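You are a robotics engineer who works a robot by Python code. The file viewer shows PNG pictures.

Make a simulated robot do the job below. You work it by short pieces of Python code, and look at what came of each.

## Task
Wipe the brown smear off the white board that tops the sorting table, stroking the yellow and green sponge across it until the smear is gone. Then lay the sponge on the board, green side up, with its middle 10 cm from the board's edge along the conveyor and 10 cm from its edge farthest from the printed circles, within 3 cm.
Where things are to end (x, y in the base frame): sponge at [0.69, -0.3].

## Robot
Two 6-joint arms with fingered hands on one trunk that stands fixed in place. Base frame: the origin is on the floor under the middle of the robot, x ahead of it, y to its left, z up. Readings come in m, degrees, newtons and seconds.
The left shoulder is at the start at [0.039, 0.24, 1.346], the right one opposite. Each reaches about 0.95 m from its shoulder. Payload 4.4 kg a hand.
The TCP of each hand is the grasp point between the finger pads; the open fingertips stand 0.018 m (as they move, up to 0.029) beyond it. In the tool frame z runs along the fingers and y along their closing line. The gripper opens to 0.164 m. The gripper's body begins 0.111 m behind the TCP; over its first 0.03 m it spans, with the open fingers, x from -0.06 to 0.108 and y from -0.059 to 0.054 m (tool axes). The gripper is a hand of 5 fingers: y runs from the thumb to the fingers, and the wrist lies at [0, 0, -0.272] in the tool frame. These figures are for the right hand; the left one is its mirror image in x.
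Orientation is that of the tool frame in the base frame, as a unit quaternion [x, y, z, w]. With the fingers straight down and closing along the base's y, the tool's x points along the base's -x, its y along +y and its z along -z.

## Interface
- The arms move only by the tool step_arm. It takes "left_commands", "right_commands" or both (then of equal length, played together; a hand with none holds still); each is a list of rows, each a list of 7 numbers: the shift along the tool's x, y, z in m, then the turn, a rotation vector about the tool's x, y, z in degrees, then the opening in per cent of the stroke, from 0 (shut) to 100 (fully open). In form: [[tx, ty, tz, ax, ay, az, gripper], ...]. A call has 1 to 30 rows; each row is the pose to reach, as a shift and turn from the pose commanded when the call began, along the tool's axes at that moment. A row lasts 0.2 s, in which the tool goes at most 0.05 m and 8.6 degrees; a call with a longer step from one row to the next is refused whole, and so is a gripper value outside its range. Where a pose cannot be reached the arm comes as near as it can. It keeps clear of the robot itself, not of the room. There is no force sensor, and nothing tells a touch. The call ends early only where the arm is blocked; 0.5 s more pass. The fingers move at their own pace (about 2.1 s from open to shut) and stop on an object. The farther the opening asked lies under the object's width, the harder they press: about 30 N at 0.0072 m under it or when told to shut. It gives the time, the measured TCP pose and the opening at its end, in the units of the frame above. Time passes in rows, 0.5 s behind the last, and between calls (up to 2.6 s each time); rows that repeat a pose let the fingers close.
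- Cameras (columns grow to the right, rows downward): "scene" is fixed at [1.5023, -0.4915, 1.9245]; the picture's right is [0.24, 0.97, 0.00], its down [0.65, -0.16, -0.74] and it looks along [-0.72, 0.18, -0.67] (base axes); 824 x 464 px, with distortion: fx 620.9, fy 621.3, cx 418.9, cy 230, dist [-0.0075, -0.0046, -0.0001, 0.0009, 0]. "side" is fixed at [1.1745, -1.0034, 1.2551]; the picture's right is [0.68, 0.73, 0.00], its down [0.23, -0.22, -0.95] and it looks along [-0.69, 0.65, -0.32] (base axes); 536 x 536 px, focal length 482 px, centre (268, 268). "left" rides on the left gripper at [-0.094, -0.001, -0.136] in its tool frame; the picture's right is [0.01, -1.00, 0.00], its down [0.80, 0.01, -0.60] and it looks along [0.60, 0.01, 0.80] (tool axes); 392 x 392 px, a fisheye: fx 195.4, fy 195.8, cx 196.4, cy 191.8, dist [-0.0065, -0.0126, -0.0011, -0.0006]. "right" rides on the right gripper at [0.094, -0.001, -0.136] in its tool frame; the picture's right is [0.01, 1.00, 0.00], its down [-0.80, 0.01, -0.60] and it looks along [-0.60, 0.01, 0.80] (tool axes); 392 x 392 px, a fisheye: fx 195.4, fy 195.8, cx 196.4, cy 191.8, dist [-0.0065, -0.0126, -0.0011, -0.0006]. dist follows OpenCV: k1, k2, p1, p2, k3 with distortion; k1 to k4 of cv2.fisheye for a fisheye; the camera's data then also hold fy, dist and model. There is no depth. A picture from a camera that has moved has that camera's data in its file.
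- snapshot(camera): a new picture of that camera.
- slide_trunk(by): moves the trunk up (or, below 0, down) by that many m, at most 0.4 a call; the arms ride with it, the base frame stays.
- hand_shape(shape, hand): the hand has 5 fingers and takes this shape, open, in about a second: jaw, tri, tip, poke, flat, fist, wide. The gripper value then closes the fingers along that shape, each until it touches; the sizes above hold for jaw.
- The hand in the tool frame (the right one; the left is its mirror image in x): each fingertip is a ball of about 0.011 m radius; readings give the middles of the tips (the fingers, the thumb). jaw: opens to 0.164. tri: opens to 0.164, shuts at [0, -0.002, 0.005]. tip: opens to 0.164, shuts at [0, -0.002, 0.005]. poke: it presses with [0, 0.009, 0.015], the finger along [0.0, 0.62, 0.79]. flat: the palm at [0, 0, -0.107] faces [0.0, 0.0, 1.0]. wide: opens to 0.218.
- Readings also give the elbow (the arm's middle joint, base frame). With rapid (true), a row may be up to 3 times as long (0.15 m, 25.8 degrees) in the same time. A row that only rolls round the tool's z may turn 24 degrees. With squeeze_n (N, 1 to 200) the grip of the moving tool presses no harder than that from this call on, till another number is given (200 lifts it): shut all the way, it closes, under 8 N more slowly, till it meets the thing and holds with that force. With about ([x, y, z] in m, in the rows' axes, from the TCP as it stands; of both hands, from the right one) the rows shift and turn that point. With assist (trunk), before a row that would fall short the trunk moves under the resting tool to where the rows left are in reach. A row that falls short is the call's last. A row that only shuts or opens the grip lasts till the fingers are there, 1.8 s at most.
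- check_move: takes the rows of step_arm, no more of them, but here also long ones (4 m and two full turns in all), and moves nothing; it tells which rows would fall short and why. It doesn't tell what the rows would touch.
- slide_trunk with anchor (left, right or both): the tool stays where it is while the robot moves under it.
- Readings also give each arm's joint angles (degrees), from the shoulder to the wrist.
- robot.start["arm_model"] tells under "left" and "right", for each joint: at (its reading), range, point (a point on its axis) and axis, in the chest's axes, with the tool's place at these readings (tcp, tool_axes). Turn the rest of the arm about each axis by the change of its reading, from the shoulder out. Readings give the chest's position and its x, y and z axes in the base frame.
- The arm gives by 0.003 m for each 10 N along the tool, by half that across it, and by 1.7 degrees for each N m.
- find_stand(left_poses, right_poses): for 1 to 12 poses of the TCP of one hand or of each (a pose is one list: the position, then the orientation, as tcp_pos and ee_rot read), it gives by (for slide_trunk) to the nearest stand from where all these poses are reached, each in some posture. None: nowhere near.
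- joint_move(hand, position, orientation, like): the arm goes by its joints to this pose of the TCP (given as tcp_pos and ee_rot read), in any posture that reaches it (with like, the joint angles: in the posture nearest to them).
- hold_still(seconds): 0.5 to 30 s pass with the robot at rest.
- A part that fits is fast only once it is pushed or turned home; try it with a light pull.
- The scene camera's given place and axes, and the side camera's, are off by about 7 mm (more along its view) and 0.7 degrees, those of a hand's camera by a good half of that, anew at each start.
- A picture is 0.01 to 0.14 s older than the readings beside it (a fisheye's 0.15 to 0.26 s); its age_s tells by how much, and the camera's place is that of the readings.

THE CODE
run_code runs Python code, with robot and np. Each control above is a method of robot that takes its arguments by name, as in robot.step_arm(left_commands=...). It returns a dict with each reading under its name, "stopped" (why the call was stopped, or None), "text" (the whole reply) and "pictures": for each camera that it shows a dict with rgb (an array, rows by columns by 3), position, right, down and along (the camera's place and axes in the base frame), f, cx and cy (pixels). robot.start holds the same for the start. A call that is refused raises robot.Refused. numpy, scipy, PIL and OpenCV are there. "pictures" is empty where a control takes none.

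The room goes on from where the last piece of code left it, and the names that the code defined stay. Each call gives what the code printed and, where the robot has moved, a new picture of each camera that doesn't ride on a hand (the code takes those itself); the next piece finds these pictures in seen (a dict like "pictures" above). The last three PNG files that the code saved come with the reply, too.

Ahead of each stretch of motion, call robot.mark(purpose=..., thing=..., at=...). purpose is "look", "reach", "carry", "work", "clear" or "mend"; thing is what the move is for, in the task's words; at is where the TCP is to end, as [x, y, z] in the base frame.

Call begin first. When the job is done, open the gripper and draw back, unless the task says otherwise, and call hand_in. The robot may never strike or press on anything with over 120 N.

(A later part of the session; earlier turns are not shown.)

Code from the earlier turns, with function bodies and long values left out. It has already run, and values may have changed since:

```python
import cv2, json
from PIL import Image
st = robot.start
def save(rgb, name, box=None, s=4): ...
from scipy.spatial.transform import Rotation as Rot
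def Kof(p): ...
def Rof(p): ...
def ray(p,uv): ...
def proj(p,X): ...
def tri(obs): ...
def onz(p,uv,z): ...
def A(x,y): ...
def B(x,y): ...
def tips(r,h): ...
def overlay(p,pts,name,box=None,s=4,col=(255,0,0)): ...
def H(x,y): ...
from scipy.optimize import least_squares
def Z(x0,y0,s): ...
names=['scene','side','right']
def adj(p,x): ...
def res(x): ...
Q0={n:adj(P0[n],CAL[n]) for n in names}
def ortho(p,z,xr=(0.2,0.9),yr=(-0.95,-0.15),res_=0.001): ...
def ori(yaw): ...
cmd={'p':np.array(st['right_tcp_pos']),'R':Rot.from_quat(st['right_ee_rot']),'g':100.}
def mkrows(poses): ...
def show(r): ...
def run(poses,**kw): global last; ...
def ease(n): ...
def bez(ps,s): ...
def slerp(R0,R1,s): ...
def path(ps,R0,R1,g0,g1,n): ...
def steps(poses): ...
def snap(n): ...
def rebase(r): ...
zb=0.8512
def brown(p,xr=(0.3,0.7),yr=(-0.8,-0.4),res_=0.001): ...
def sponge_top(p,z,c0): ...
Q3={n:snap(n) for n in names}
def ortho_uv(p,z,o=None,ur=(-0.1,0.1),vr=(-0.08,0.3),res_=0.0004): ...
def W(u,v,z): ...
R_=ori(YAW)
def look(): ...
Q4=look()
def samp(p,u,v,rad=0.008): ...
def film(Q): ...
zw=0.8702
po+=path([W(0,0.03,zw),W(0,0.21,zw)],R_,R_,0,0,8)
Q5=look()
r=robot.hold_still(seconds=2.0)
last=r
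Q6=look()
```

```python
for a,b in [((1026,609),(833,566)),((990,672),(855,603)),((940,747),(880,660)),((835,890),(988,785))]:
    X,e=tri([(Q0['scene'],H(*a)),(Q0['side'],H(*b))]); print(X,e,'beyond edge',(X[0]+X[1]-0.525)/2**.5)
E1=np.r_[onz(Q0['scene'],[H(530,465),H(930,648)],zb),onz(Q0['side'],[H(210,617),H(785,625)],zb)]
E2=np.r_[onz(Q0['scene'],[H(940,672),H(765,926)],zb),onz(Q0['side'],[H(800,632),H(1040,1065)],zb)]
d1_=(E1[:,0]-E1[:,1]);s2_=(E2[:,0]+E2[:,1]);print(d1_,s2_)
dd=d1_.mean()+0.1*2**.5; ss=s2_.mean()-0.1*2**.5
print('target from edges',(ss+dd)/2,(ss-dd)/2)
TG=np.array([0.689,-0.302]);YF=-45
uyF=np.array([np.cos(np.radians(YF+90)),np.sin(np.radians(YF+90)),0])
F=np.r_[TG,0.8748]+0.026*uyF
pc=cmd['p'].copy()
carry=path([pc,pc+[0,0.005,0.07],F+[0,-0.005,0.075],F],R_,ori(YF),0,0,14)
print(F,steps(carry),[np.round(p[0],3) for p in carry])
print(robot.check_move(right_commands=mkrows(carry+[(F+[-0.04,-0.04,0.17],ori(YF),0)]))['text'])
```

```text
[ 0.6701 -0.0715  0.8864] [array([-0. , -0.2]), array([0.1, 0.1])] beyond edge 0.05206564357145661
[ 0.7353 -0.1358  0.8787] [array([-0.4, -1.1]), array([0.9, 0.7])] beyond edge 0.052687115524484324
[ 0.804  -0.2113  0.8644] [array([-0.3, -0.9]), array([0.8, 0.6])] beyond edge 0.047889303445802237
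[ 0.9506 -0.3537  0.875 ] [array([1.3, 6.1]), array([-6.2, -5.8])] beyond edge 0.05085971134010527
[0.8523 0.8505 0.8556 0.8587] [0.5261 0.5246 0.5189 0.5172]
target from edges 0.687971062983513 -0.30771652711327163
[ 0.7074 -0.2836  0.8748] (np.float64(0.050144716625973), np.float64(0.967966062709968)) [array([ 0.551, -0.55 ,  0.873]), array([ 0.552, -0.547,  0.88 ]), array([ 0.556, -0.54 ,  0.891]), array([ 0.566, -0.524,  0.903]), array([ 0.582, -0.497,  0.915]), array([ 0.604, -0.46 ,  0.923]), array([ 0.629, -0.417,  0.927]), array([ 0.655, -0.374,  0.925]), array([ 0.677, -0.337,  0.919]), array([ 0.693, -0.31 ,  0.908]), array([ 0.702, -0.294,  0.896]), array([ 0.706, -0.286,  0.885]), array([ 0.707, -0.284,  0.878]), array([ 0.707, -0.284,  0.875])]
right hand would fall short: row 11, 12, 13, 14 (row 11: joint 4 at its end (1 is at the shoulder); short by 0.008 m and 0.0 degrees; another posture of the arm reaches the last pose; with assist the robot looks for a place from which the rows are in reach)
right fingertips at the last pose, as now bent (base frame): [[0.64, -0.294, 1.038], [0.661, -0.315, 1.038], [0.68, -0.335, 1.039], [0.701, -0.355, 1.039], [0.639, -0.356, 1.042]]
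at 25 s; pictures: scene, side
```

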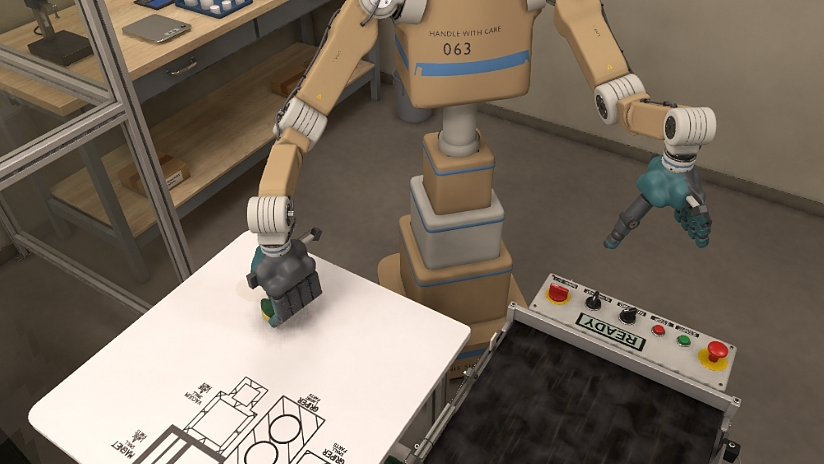

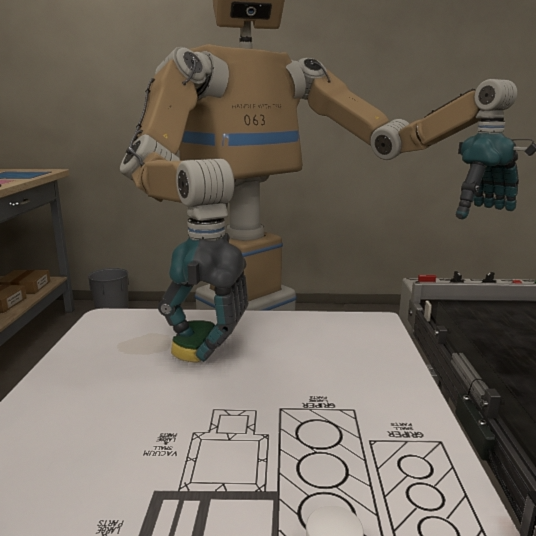

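```python
am=st['arm_model']['right']
def fk(q,rd):
    Rm=np.eye(3);t=np.zeros(3)
    for i in range(7):
        ax=np.array(am['axis'][i]);
        if np.linalg.norm(ax)<.5: continue
        Ri=Rot.from_rotvec(ax/np.linalg.norm(ax)*np.radians(q[i]-am['at'][i])).as_matrix();pt=np.array(am['point'][i])
        t=t+Rm@(pt-Ri@pt);Rm=Rm@Ri
    Cx=np.array(rd['chest axes']).T
    return np.array(rd['chest position'])+Cx@(Rm@np.array(am['tcp'])+t),Rot.from_matrix(Cx@Rm@np.array(am['tool_axes']).T)
p_,Rr=fk(last['right_joint angles'],last);off=np.array(last['right_tcp_pos'])-p_;Roff=Rr.inv()*Rot.from_quat(last['right_ee_rot']);print(off,Roff.as_rotvec(degrees=True))
def ik(p,R,q0):
    def f(q):
        a,b=fk(q,last);return np.r_[(a+off-p)*100,(b*Roff*R.inv()).as_rotvec()*30,q[2]]
    return least_squares(f,q0).x.round(1)
q0=np.array(last['right_joint angles'])
for yw in (-45,-53.7,-70):
  for tilt in (0,-2,2,-3,3):
    u_=np.array([np.cos(np.radians(yw+90)),np.sin(np.radians(yw+90)),0])
    Fp=np.r_[0.689,-0.304,0.8748]+0.026*u_
    print(yw,tilt,Fp,ik(Fp,Rot.from_euler('x',tilt,degrees=True)*ori(yw),q0))
```

```text
[ 0.0051 -0.0025 -0.005 ] [ 0.1099  0.05   -0.0818]
-45 0 [ 0.7074 -0.2856  0.8748] [  68.3   16.     0.    10.1 -162.9   77.4  132.8]
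-45 -2 [ 0.7074 -0.2856  0.8748] [  68.5   15.2    0.    10.1 -165.2   77.4  134. ]
-45 2 [ 0.7074 -0.2856  0.8748] [  68.1   16.7   -0.    10.1 -160.5   77.5  131.6]
-45 -3 [ 0.7074 -0.2856  0.8748] [  68.6   14.8   -0.    10.1 -166.3   77.4  134.6]
-45 3 [ 0.7074 -0.2856  0.8748] [  68.    17.1    0.    10.1 -159.4   77.5  131. ]
-53.7 0 [ 0.71   -0.2886  0.8748] [  68.3   16.2    0.    10.1 -162.8   77.2  141.2]
-53.7 -2 [ 0.71   -0.2886  0.8748] [  68.5   15.5    0.    10.1 -165.1   77.2  142.4]
-53.7 2 [ 0.71   -0.2886  0.8748] [  68.1   16.9   -0.    10.1 -160.5   77.2  140. ]
-53.7 -3 [ 0.71   -0.2886  0.8748] [  68.6   15.1    0.    10.1 -166.3   77.2  143. ]
-53.7 3 [ 0.71   -0.2886  0.8748] [  67.9   17.3   -0.    10.1 -159.3   77.3  139.5]
-70 0 [ 0.7134 -0.2951  0.8748] [  68.2   16.7   -0.    10.1 -162.6   76.9  157. ]
-70 -2 [ 0.7134 -0.2951  0.8748] [  68.4   16.    -0.    10.1 -165.    76.9  158.2]
-70 2 [ 0.7134 -0.2951  0.8748] [  68.    17.4    0.    10.1 -160.3   76.9  155.9]
-70 -3 [ 0.7134 -0.2951  0.8748] [  68.5   15.6   -0.    10.1 -166.1   76.8  158.8]
-70 3 [ 0.7134 -0.2951  0.8748] [  67.8   17.8    0.    10.1 -159.2   77.   155.3]
at 25 s; pictures: none, as the robot has not moved
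```

```python
for yw in (-20,0,20,45):
  for lean in (0,2):
    u_=np.array([np.cos(np.radians(yw+90)),np.sin(np.radians(yw+90)),0])
    Fp=np.r_[0.688,-0.303,0.8748]+0.028*u_
    Rf=Rot.from_euler('y',-lean,degrees=True)*ori(yw)
    q=ik(Fp,Rf,q0);a,b=fk(q,last)
    carry=path([pc,pc+[0,0.005,0.07],Fp+[0,-0.005,0.075],Fp],R_,Rf,0,0,19)
    print(yw,lean,Fp,q,np.linalg.norm(a+off-Fp).round(4),steps(carry),robot.check_move(right_commands=mkrows(carry))['text'].split('\n')[0])
```

```text
-20 0 [ 0.6976 -0.2767  0.8748] [  64.1   15.3    0.    19.2 -163.4   82.7  109.8] 0.0005 (np.float64(0.03778148054936783), np.float64(2.7829239424175913)) right hand would fall short: row 17, 18, 19 (row 17: joint 4 at its end (1 is at the shoulder); short by 0.004 m and 1.0 degrees; the last pose is in reach with the trunk moved by -0.05 m; with assist the robot looks for a place from which the rows are in reach)
-20 2 [ 0.6976 -0.2767  0.8748] [  58.6   15.2   -0.    30.6 -163.8   86.3  111.5] 0.0005 (np.float64(0.03778148054936783), np.float64(2.7876786199672963)) every row is in reach
0 0 [ 0.688  -0.275   0.8748] [  58.6   15.1   -0.    30.7 -163.8   88.4   91.6] 0.0006 (np.float64(0.037414466386299104), np.float64(4.434510851864247)) every row is in reach
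0 2 [ 0.688  -0.275   0.8748] [  55.1   15.     0.    37.7 -164.    89.8   92.6] 0.0005 (np.float64(0.037414466386299104), np.float64(4.437357010169721)) every row is in reach
20 0 [ 0.6784 -0.2767  0.8748] [  55.1   15.1    0.    37.6 -163.8   91.8   72.4] 0.0009 (np.float64(0.036705460003836544), np.float64(6.086097761310893)) every row is in reach
20 2 [ 0.6784 -0.2767  0.8748] [  52.2   15.1   -0.    43.2 -164.    92.4   73.2] 0.0004 (np.float64(0.036705460003836544), np.float64(6.088020551482412)) every row is in reach
45 0 [ 0.6682 -0.2832  0.8748] [  52.    15.7    0.    43.3 -163.6   94.5   47.7] 0.0008 (np.float64(0.03544565626482075), np.float64(8.150581398119202)) every row is in reach
45 2 [ 0.6682 -0.2832  0.8748] [  49.5   15.6    0.    48.1 -163.7   94.7   48.4] 0.0007 (np.float64(0.03544565626482075), np.float64(8.151818808239375)) every row is in reach
at 25 s; pictures: scene, side
```

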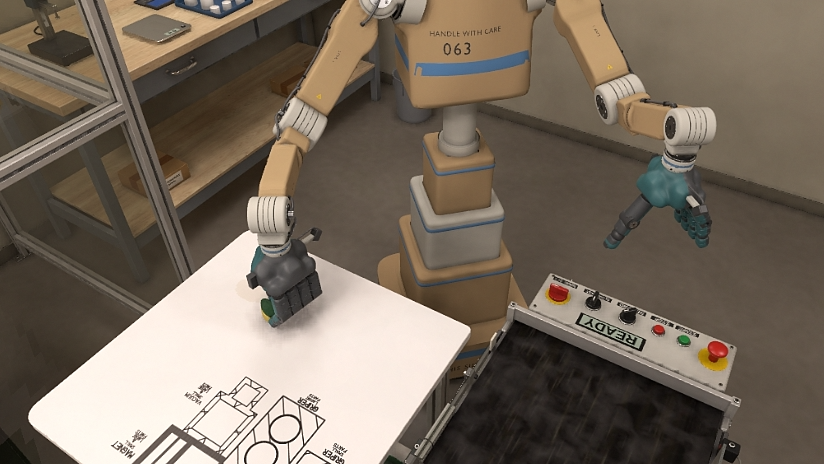

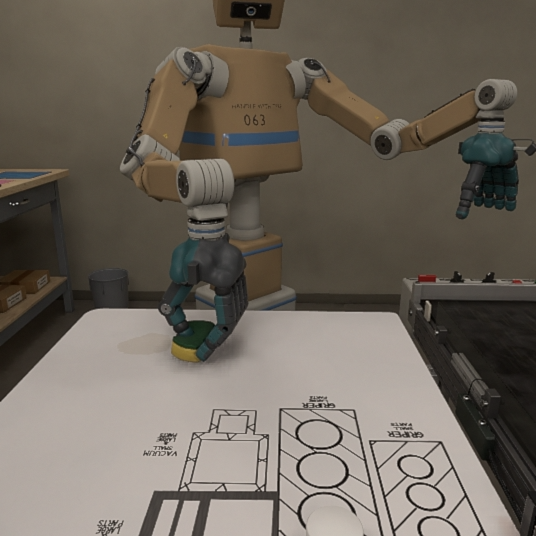

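```python
Fp=np.array([0.688,-0.277,0.8752])
Rf=Rot.from_euler('x',1.5,degrees=True)*Rot.from_euler('y',-1,degrees=True)*ori(0)
carry=path([pc,pc+[0,0.003,0.075],Fp+[-0.003,-0.005,0.08],Fp],R_,Rf,0,0,16)
print(steps(carry),ik(Fp,Rf,q0))
ck=robot.check_move(right_commands=mkrows(carry))['text'];print(ck)
assert ck.startswith('every row')
robot.mark(purpose='carry',thing='yellow and green sponge',at=[float(v) for v in Fp])
r=run(carry)
Q7={n:snap(n) for n in names};film(Q7)
save(Q7['right']['rgb'],'a.png',None,3)
save(Q7['side']['rgb'],'b.png',(80,270,430,400),3)
Image.fromarray(np.vstack([ortho_uv(Q7['side'],zb),ortho_uv(Q7['scene'],zb)])).save('c.png')
c=sponge_top(Q7['right'],0.880,[0.688,-0.3]);print(c.min(0),c.max(0))
```

```text
(np.float64(0.0435872434785631), np.float64(5.239630522445296)) [  56.7   15.8   -0.    34.1 -162.    89.    91.4]
every row is in reach
right fingertips at the last pose, as now bent (base frame): [[0.649, -0.278, 0.868], [0.678, -0.278, 0.869], [0.706, -0.278, 0.869], [0.735, -0.279, 0.87], [0.691, -0.322, 0.872]]
t 28.2 stopped None tcp [0.6941, -0.28, 0.8822] cmd [ 0.688  -0.277   0.8752] rot err [-0.9211 -0.2515 -0.6858] w 0.0169
tips tool [[0.0433, -0.0023, 0.0035], [0.0142, -0.0022, 0.0042], [-0.0145, -0.0013, 0.004], [-0.0427, -0.0025, 0.0038], [0.0002, -0.0352, 0.0007]]
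tips z [0.8777 0.8777 0.8785 0.8793 0.8811] joints [57.9, 16.1, 0.0, 33.0, -162.7, 88.7, 91.8] elbow [0.3548, -0.2817, 1.1893] chest [0.01, 0.0, 1.336]
side [0.033, 0.04, 0.033, 0.037, 0.039]
scene [0.04, 0.045, 0.046, 0.05, 0.049]
[ 0.6428 -0.3368] [ 0.7384 -0.2896]
at 28 s; pictures: scene, side, a.png, b.png, c.png
```

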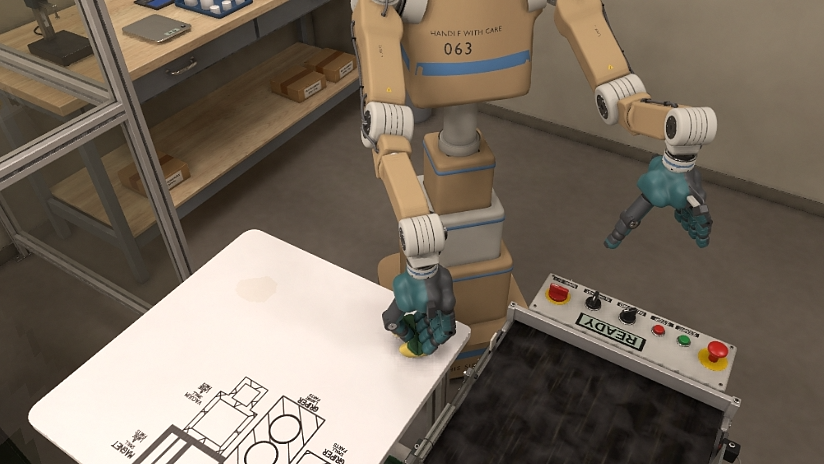

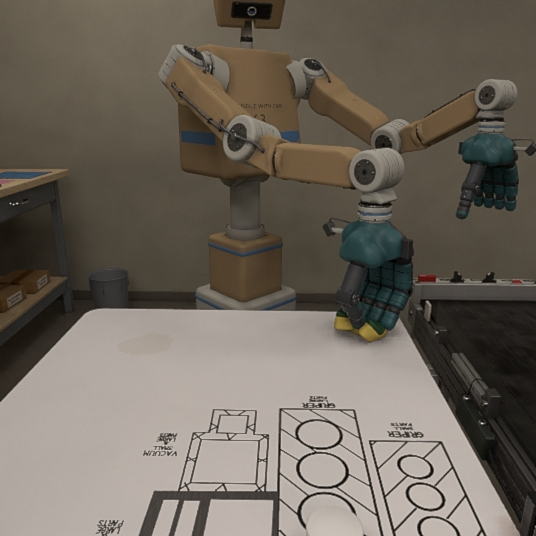

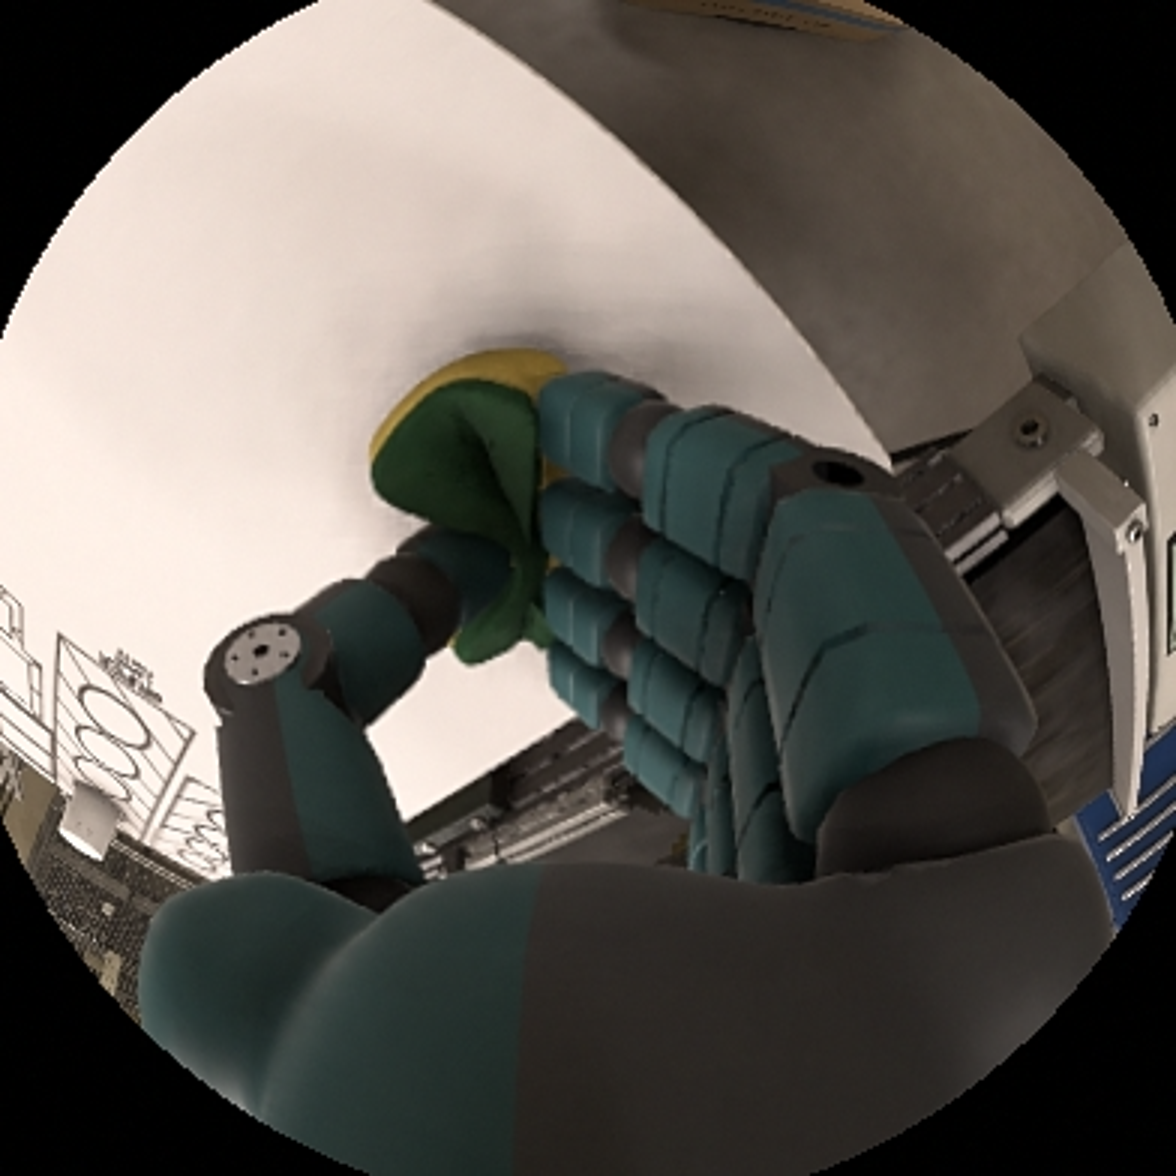

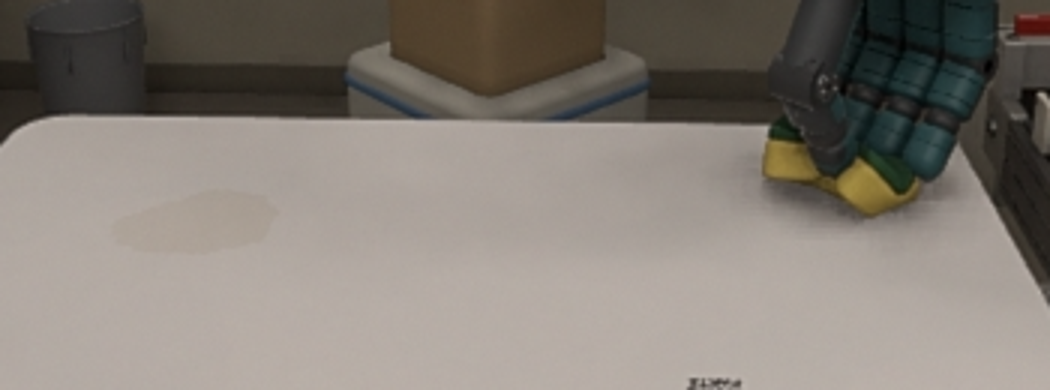

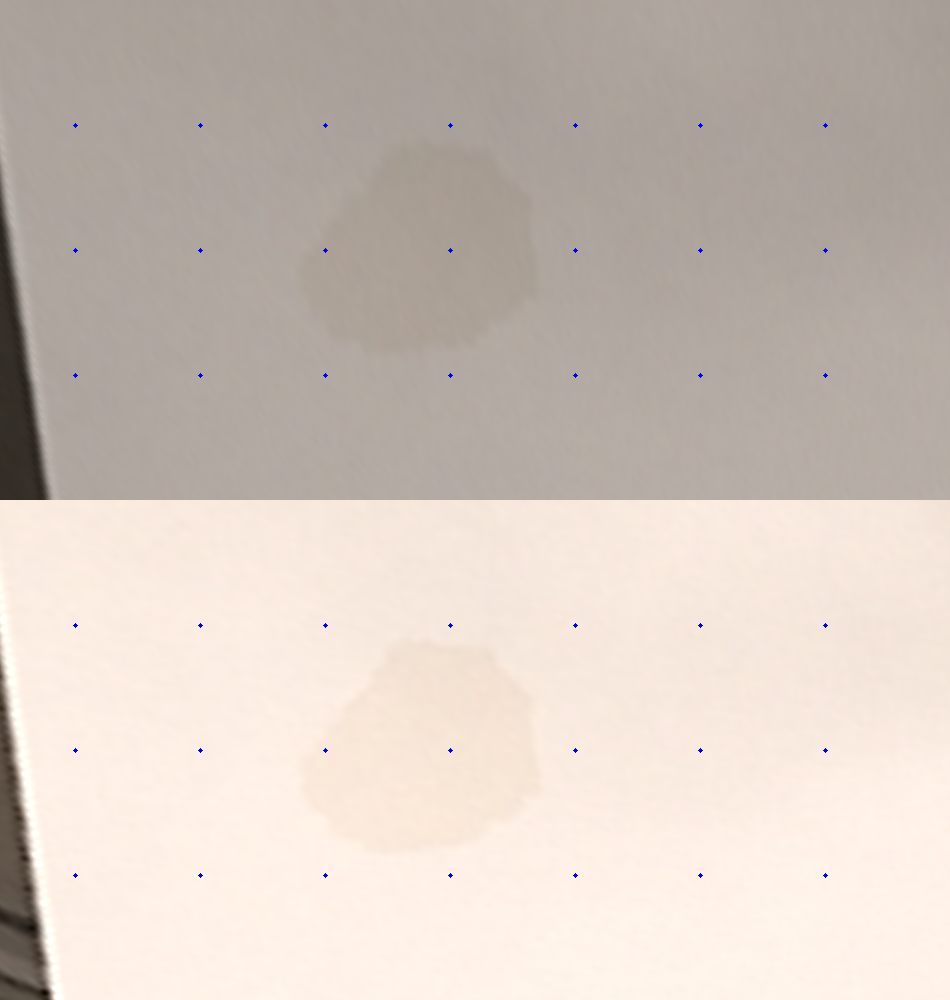

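```python
Fo=Fp+[-0.003,-0.008,0.001]
robot.mark(purpose='clear',thing='yellow and green sponge',at=[float(v) for v in Fo])
gs=[14,19,25,32,40,50,60,70,78]
po=[(Fp+(Fo-Fp)*s,Rf,g) for s,g in zip(ease(len(gs)),gs)]
r=run(po)
Q8={n:snap(n) for n in names};film(Q8)
save(Q8['right']['rgb'],'a.png',None,3)
save(Q8['side']['rgb'],'b.png',(300,270,440,370),7)
save(Q8['scene']['rgb'],'c.png',(350,280,490,390),7)
c=sponge_top(Q8['right'],0.880,[0.688,-0.3]);print(c.min(0),c.max(0),cv2.minAreaRect((c*1000).astype(np.float32)))
```

```text
t 32.4 stopped None tcp [0.6883, -0.2877, 0.8763] cmd [ 0.685  -0.285   0.8762] rot err [-0.1201 -0.1385 -0.5627] w 0.129
tips tool [[0.0432, 0.0754, 0.0065], [0.0139, 0.0746, 0.0071], [-0.0138, 0.0754, 0.0066], [-0.043, 0.0748, 0.0071], [-0.0003, -0.078, 0.0033]]
tips z [0.8708 0.8707 0.8718 0.8719 0.8711] joints [55.1, 16.8, 0.0, 37.1, -161.7, 90.0, 91.6] elbow [0.3459, -0.2921, 1.1717] chest [0.0132, 0.0005, 1.3365]
side [0.024, 0.021, 0.025, 0.02, 0.021]
scene [0.027, 0.028, 0.031, 0.035, 0.029]
[ 0.6436 -0.3136] [ 0.7416 -0.2488] ((692.5999145507812, -281.1999816894531), (97.99998474121094, 64.79998779296875), -0.0)
at 32 s; pictures: scene, side, a.png, b.png, c.png
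```

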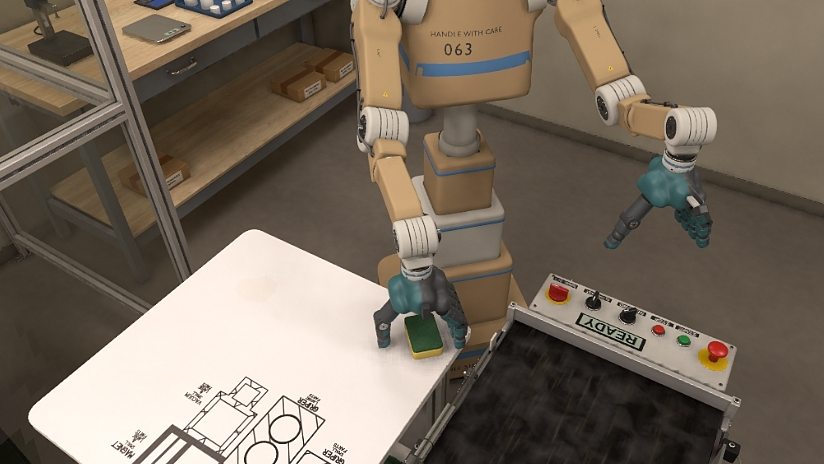

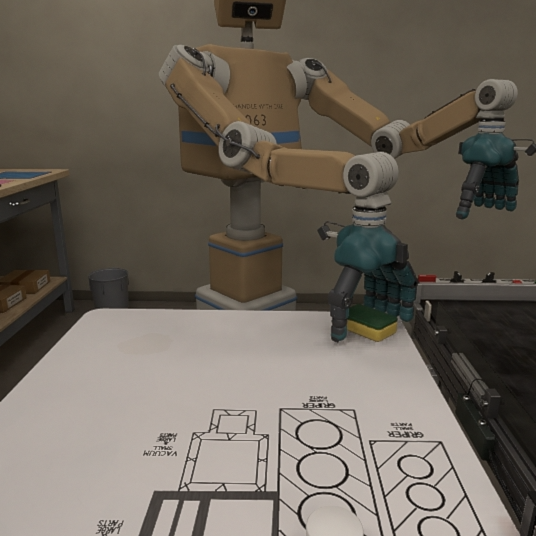

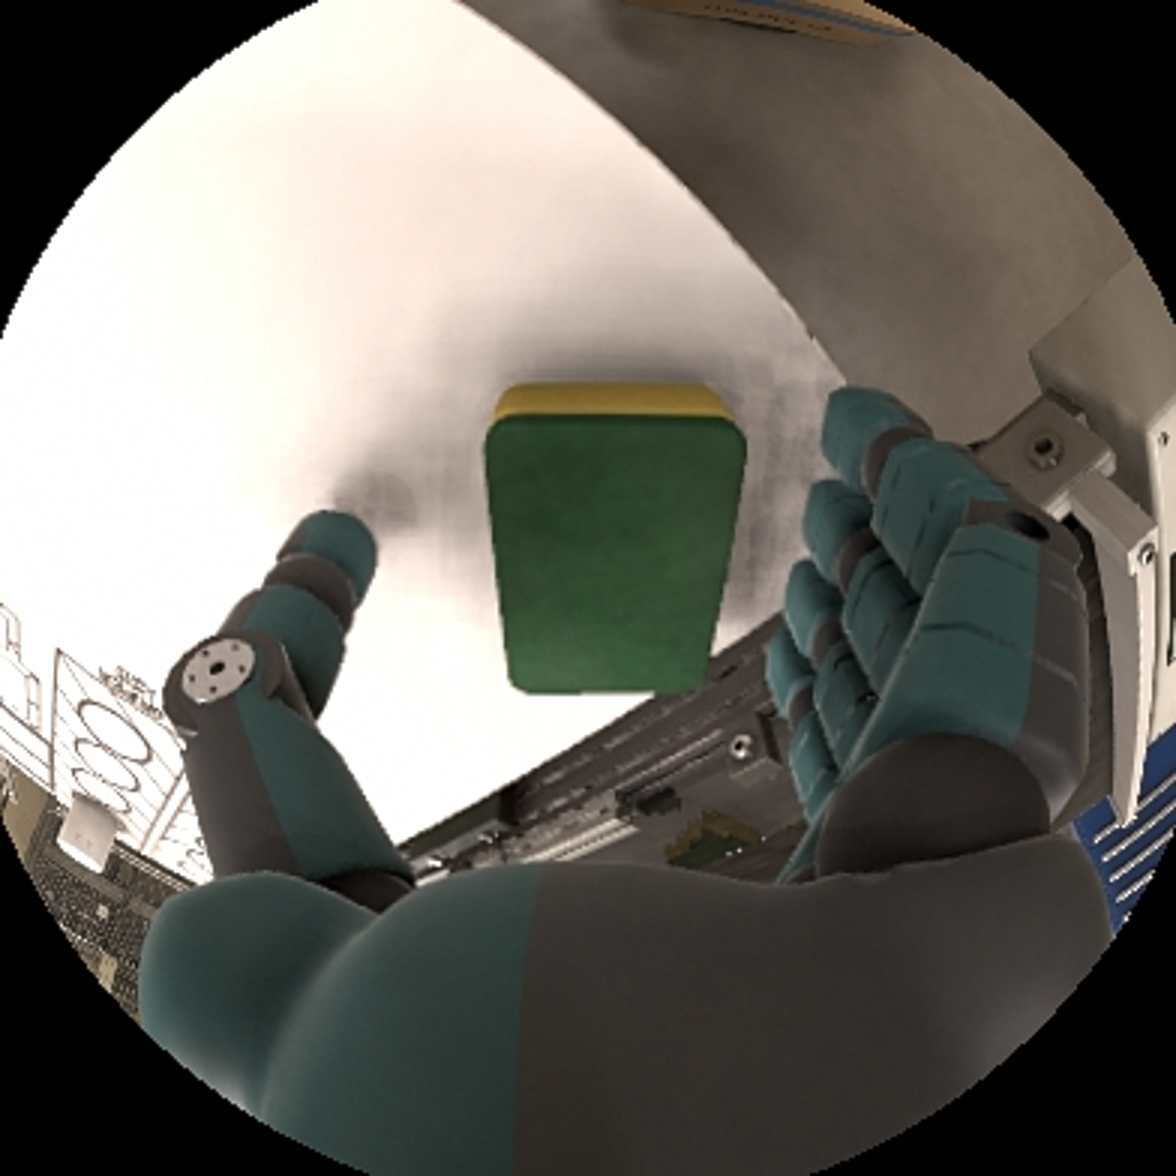

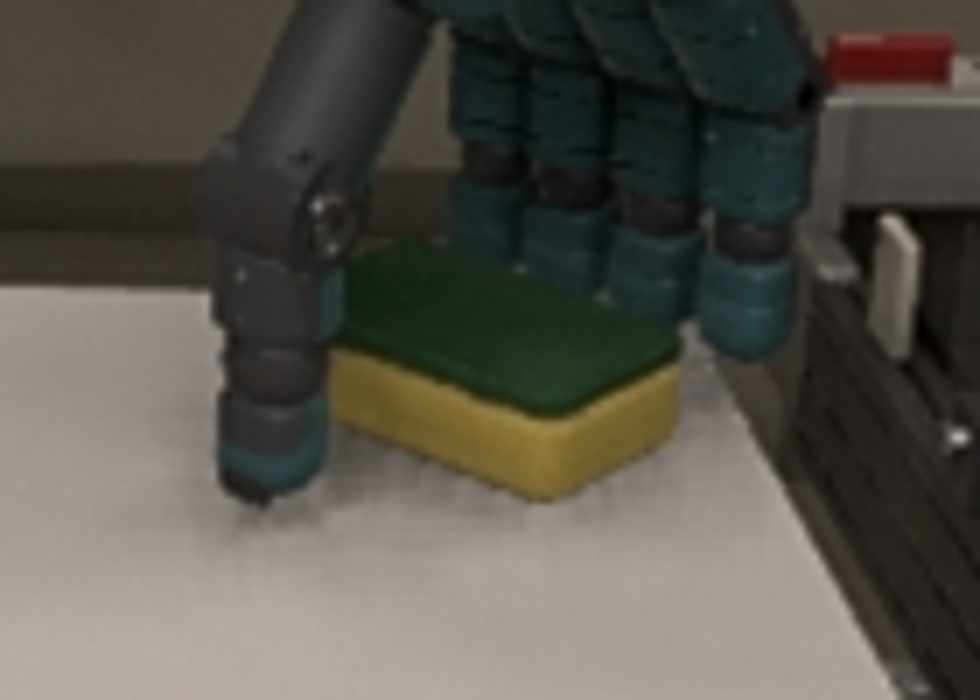

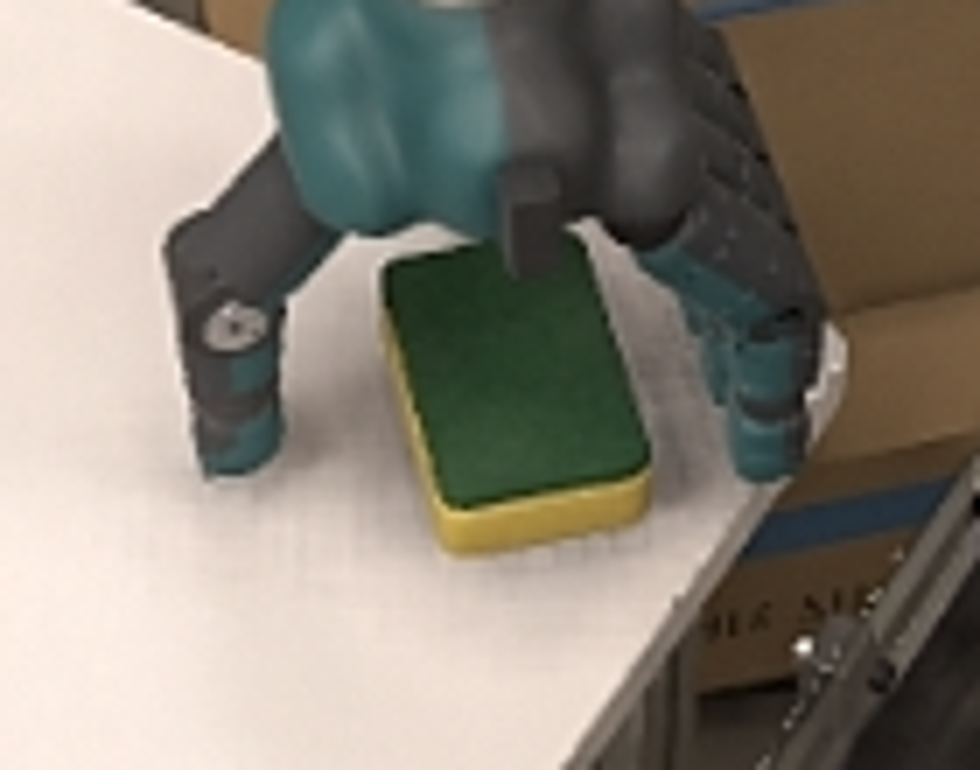

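```python
def edges_from(p):
    o=ortho(p,zb,(0.3,0.92),(-0.6,-0.12),0.0005).astype(float).mean(2)
    out=[]
    for (xs,dirn) in ((np.arange(0.35,0.58,0.01),0),(np.arange(0.78,0.9,0.01),1)):
        v=[]
        for x_ in xs:
            y0=x_-0.853 if dirn==0 else 0.523-x_
            i=int(round((0.92-x_)/.0005));j=int(round((-0.12-y0)/.0005))
            seg=o[i,j-30:j+30];g=np.convolve(np.diff(seg),np.ones(3),'same');k=np.argmax(g)
            y=-0.12-(j-30+k+.5)*.0005;v.append(x_-y if dirn==0 else x_+y)
        out.append(np.median(v))
    return out
def where(Q):
    for n in ['scene','side']:
        d_,s_=edges_from(Q0[n])
        c=sponge_top(Q[n],0.880,[0.688,-0.3]);rc=cv2.minAreaRect((c*1000).astype(np.float32));m=np.array(rc[0])/1000
        print(n,rc,'from near edge',round((m[0]-m[1]-d_)/2**.5,4),'from conveyor edge',round((s_-m[0]-m[1])/2**.5,4),'target',(s_+d_)/2,(s_-d_)/2-.1414)
where(Q8)
```

```text
scene ((691.2000122070312, -280.79998779296875), (63.19999694824219, 98.4000244140625), 90.0) from near edge 0.0847 from conveyor edge 0.0757 target 0.6848750000000001 -0.308775
side ((692.4000244140625, -282.79998779296875), (72.80001831054688, 95.20001220703125), 90.0) from near edge 0.0852 from conveyor edge 0.0747 target 0.685 -0.31115000000000004
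at 32 s; pictures: none, as the robot has not moved
```

```python
Fn=cmd['p']+[-0.001,-0.048,-0.001]
robot.mark(purpose='mend',thing='yellow and green sponge',at=[float(v) for v in Fn])
r=run(path([cmd['p'],Fn],Rf,Rf,78,78,7))
Q9={n:snap(n) for n in names};film(Q9)
save(Q9['right']['rgb'],'a.png',None,2)
c=sponge_top(Q9['right'],0.880,[0.688,-0.3]);print(c.min(0),c.max(0),cv2.minAreaRect((c*1000).astype(np.float32)))
where(Q9)
```

```text
t 34.0 stopped None tcp [0.6867, -0.3346, 0.8754] cmd [ 0.684  -0.333   0.8752] rot err [-0.0055 -0.1385 -0.5617] w 0.129
tips tool [[0.0432, 0.0754, 0.0065], [0.0139, 0.0746, 0.0071], [-0.0138, 0.0754, 0.0066], [-0.043, 0.0748, 0.0071], [-0.0003, -0.078, 0.0033]]
tips z [0.87   0.87   0.871  0.8711 0.8701] joints [55.7, 20.9, 0.0, 33.3, -159.1, 88.1, 87.2] elbow [0.3456, -0.3166, 1.1842] chest [0.0132, 0.0001, 1.3365]
side [0.024, 0.019, 0.025, 0.022, 0.022]
scene [0.024, 0.028, 0.03, 0.03, 0.03]
[ 0.646 -0.336] [ 0.7428 -0.2708] ((694.4000244140625, -303.3999938964844), (65.20001220703125, 96.79998779296875), 90.0)
scene ((694.8697509765625, -303.1249084472656), (65.04058837890625, 99.34771728515625), 88.78111267089844) from near edge 0.1031 from conveyor edge 0.0889 target 0.6848750000000001 -0.308775
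side ((694.3809814453125, -306.36029052734375), (101.44027709960938, 71.67767333984375), 0.8813905119895935) from near edge 0.1032 from conveyor edge 0.09 target 0.685 -0.31115000000000004
at 34 s; pictures: scene, side, a.png
```

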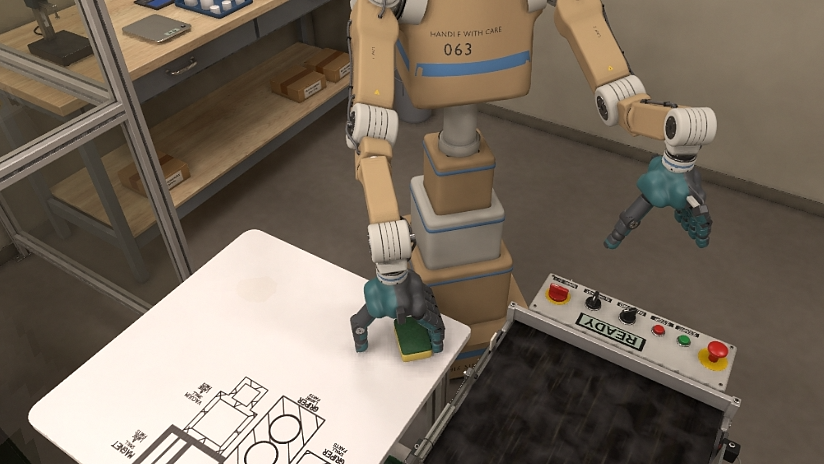

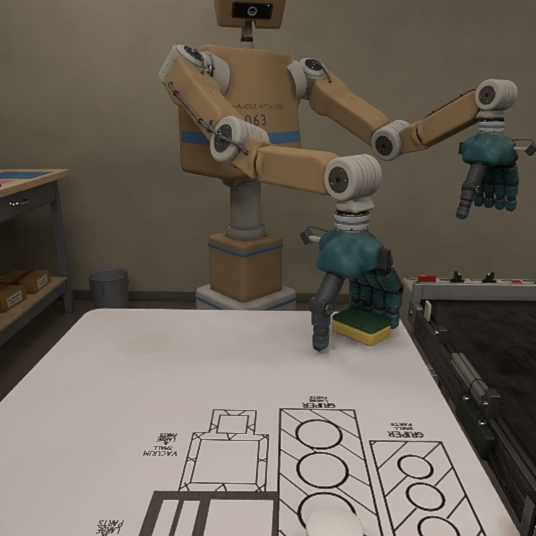

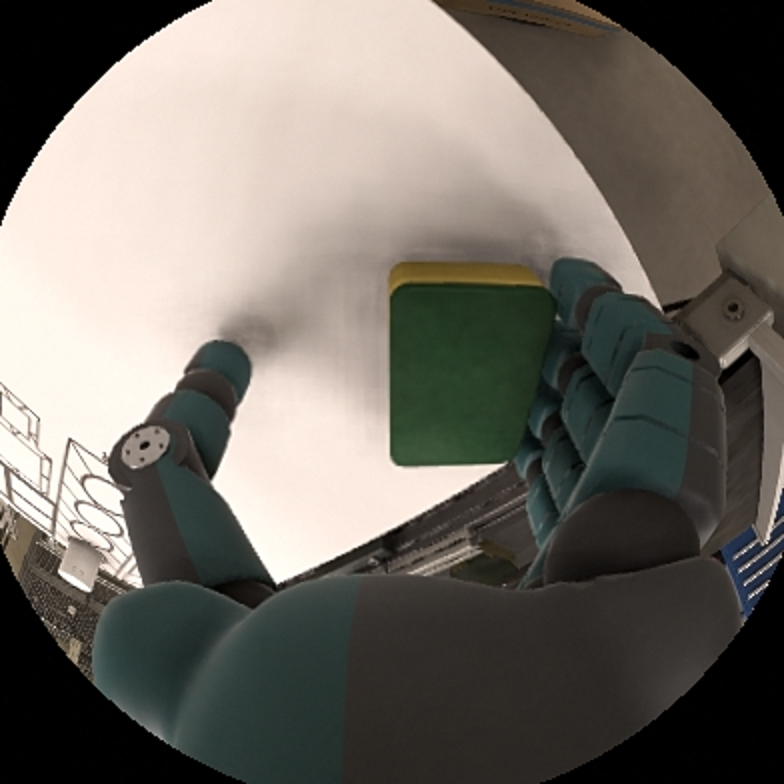

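```python
pe=np.array([0.56,-0.33,1.04]);pc=cmd['p'].copy()
ret=path([pc,pc+[0,0.025,0.07],pc+[-0.02,0.015,0.15],pe],Rf,ori(0),78,100,10)
print(steps(ret));ck=robot.check_move(right_commands=mkrows(ret))['text'];print(ck)
assert ck.startswith('every row')
robot.mark(purpose='clear',thing='yellow and green sponge',at=[float(v) for v in pe])
r=run(ret)
Q10={n:snap(n) for n in names};film(Q10);where(Q10)
save(Q10['right']['rgb'],'a.png',None,3)
Image.fromarray(np.vstack([ortho_uv(Q10['side'],zb),ortho_uv(Q10['scene'],zb)])).save('c.png')
```

```text
(np.float64(0.0333509879934695), np.float64(0.2785417069221269))
right hand would fall short: row 7, 8, 9, 10 (row 7: joint 5 at its end (1 is at the shoulder); short by 0.028 m and 0.0 degrees; the last pose is in reach with the trunk moved by 0.15 m; with assist the robot looks for a place from which the rows are in reach)
right fingertips at the last pose, as now bent (base frame): [[0.52, -0.256, 1.032], [0.549, -0.256, 1.032], [0.577, -0.256, 1.032], [0.606, -0.256, 1.032], [0.562, -0.409, 1.035]]
Traceback (most recent call last):
  File "code23", line 5, in <module>
    assert ck.startswith('every row')
           ~~~~~~~~~~~~~^^^^^^^^^^^^^
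AssertionError
at 34 s; pictures: scene, side
```

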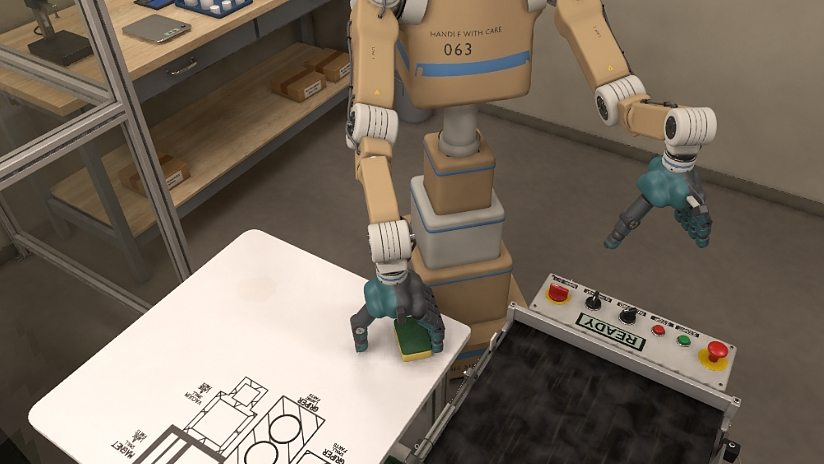

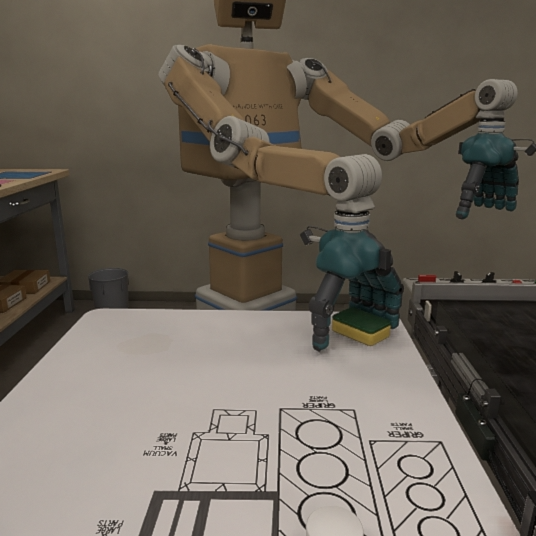

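```python
pe=np.array([0.62,-0.35,1.03]);Re=Rot.from_euler('y',-15,degrees=True)*ori(0)
ret=path([pc,pc+[0,0.025,0.07],pc+[-0.01,0.01,0.14],pe],Rf,Re,78,100,9)
print(steps(ret),ik(pe,Re,np.array(last['right_joint angles'])));ck=robot.check_move(right_commands=mkrows(ret))['text'];print(ck)
assert ck.startswith('every row')
robot.mark(purpose='clear',thing='yellow and green sponge',at=[float(v) for v in pe])
r=run(ret)
Q10={n:snap(n) for n in names};film(Q10);where(Q10)
save(Q10['right']['rgb'],'a.png',None,3)
Image.fromarray(np.vstack([ortho_uv(Q10['side'],zb),ortho_uv(Q10['scene'],zb)])).save('c.png')
```

```text
(np.float64(0.03166152961971913), np.float64(2.4449194389916133)) [  37.6   31.4    0.    91.3 -147.6  111.6  102. ]
every row is in reach
right fingertips at the last pose, as now bent (base frame): [[0.583, -0.276, 1.011], [0.611, -0.276, 1.019], [0.638, -0.277, 1.026], [0.666, -0.277, 1.034], [0.622, -0.429, 1.026]]
t 36.9 stopped None tcp [0.6223, -0.3529, 1.0287] cmd [ 0.62 -0.35  1.03] rot err [-0.0837 -0.1741 -0.2422] w 0.163
tips tool [[0.0431, 0.0939, 0.0065], [0.014, 0.0938, 0.006], [-0.0144, 0.0934, 0.0063], [-0.0434, 0.0937, 0.0061], [0.0002, -0.0955, 0.0024]]
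tips z [1.011  1.0191 1.0263 1.034  1.0265] joints [37.7, 31.2, 0.0, 91.4, -148.3, 111.4, 102.0] elbow [0.2675, -0.4011, 1.1239] chest [0.0118, -0.0017, 1.3354]
side [0.022, 0.021, 0.023, 0.025, 0.02]
scene [0.022, 0.023, 0.026, 0.023, 0.021]
scene ((692.0, -303.79998779296875), (64.39999389648438, 96.800048828125), 90.0) from near edge 0.1015 from conveyor edge 0.0914 target 0.6848750000000001 -0.308775
side ((691.6806640625, -305.8946533203125), (71.00333404541016, 98.78031158447266), 88.60295104980469) from near edge 0.101 from conveyor edge 0.0915 target 0.685 -0.31115000000000004
at 37 s; pictures: scene, side, a.png, c.png
```

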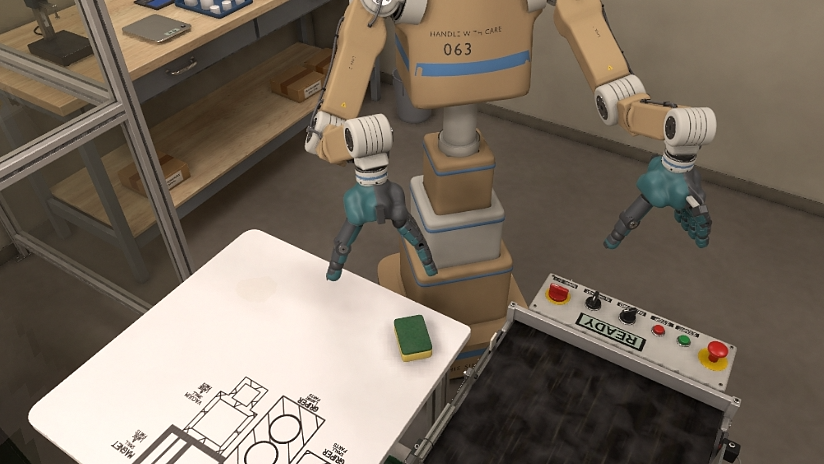

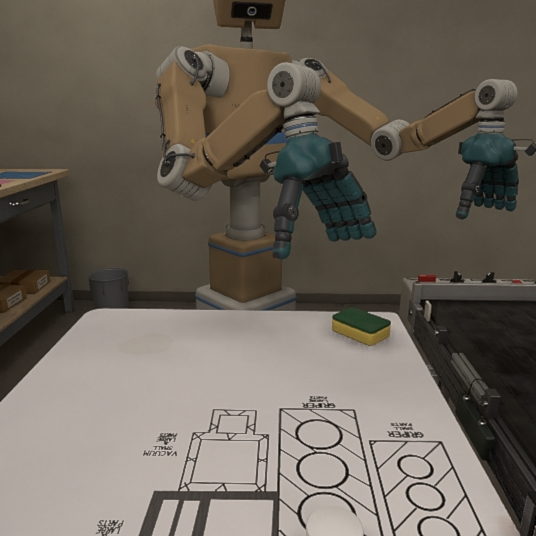

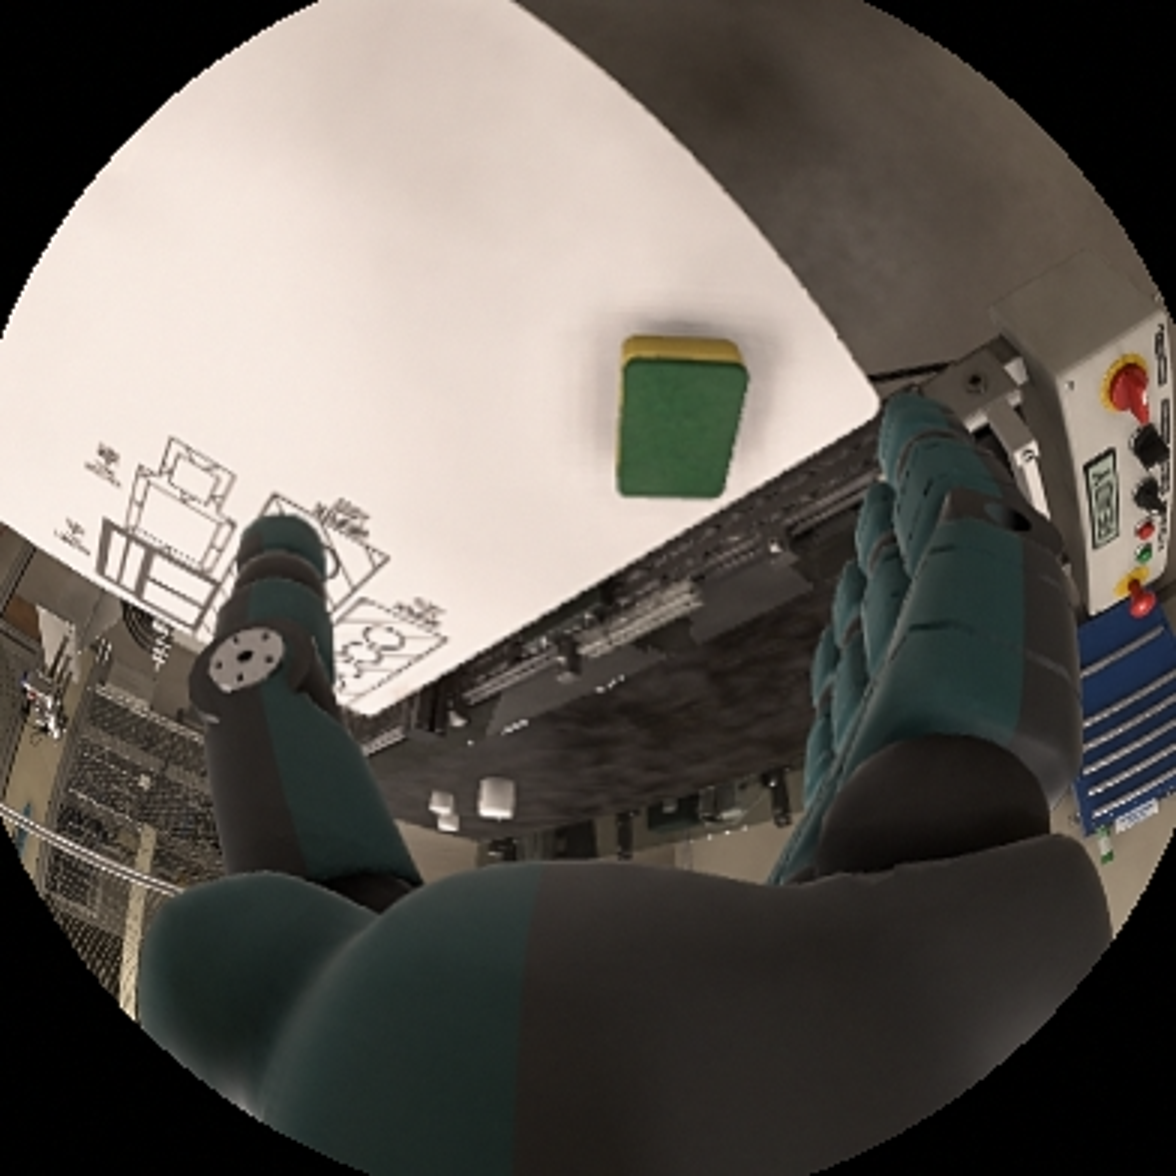

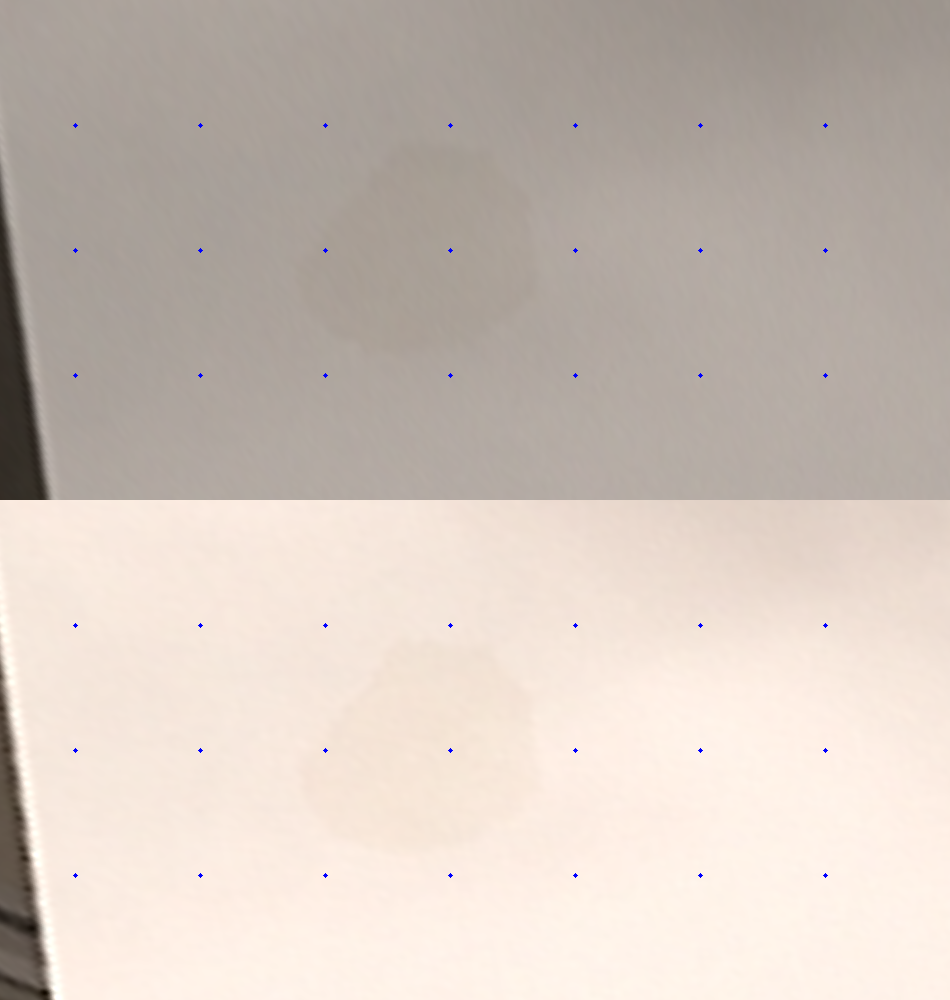

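```python
robot.mark(purpose='look',thing='wiped spot on the white board',at=[float(v) for v in last['right_tcp_pos']])
r=robot.hold_still(seconds=6.0);last=r;print(r['t'])
Q11={n:snap(n) for n in names};film(Q11);where(Q11)
Image.fromarray(np.vstack([ortho_uv(Q11['side'],zb),ortho_uv(Q11['scene'],zb)])).save('c.png')
```

```text
42.9
side [0.022, 0.02, 0.02, 0.022, 0.021]
scene [0.024, 0.023, 0.026, 0.024, 0.022]
scene ((691.9999389648438, -303.79998779296875), (96.80003356933594, 64.39997863769531), -0.0) from near edge 0.1015 from conveyor edge 0.0914 target 0.6848750000000001 -0.308775
side ((691.7003173828125, -306.0846252441406), (70.91470336914062, 98.16072082519531), 89.11860656738281) from near edge 0.1011 from conveyor edge 0.0917 target 0.685 -0.31115000000000004
at 43 s; pictures: scene, side, c.png
```

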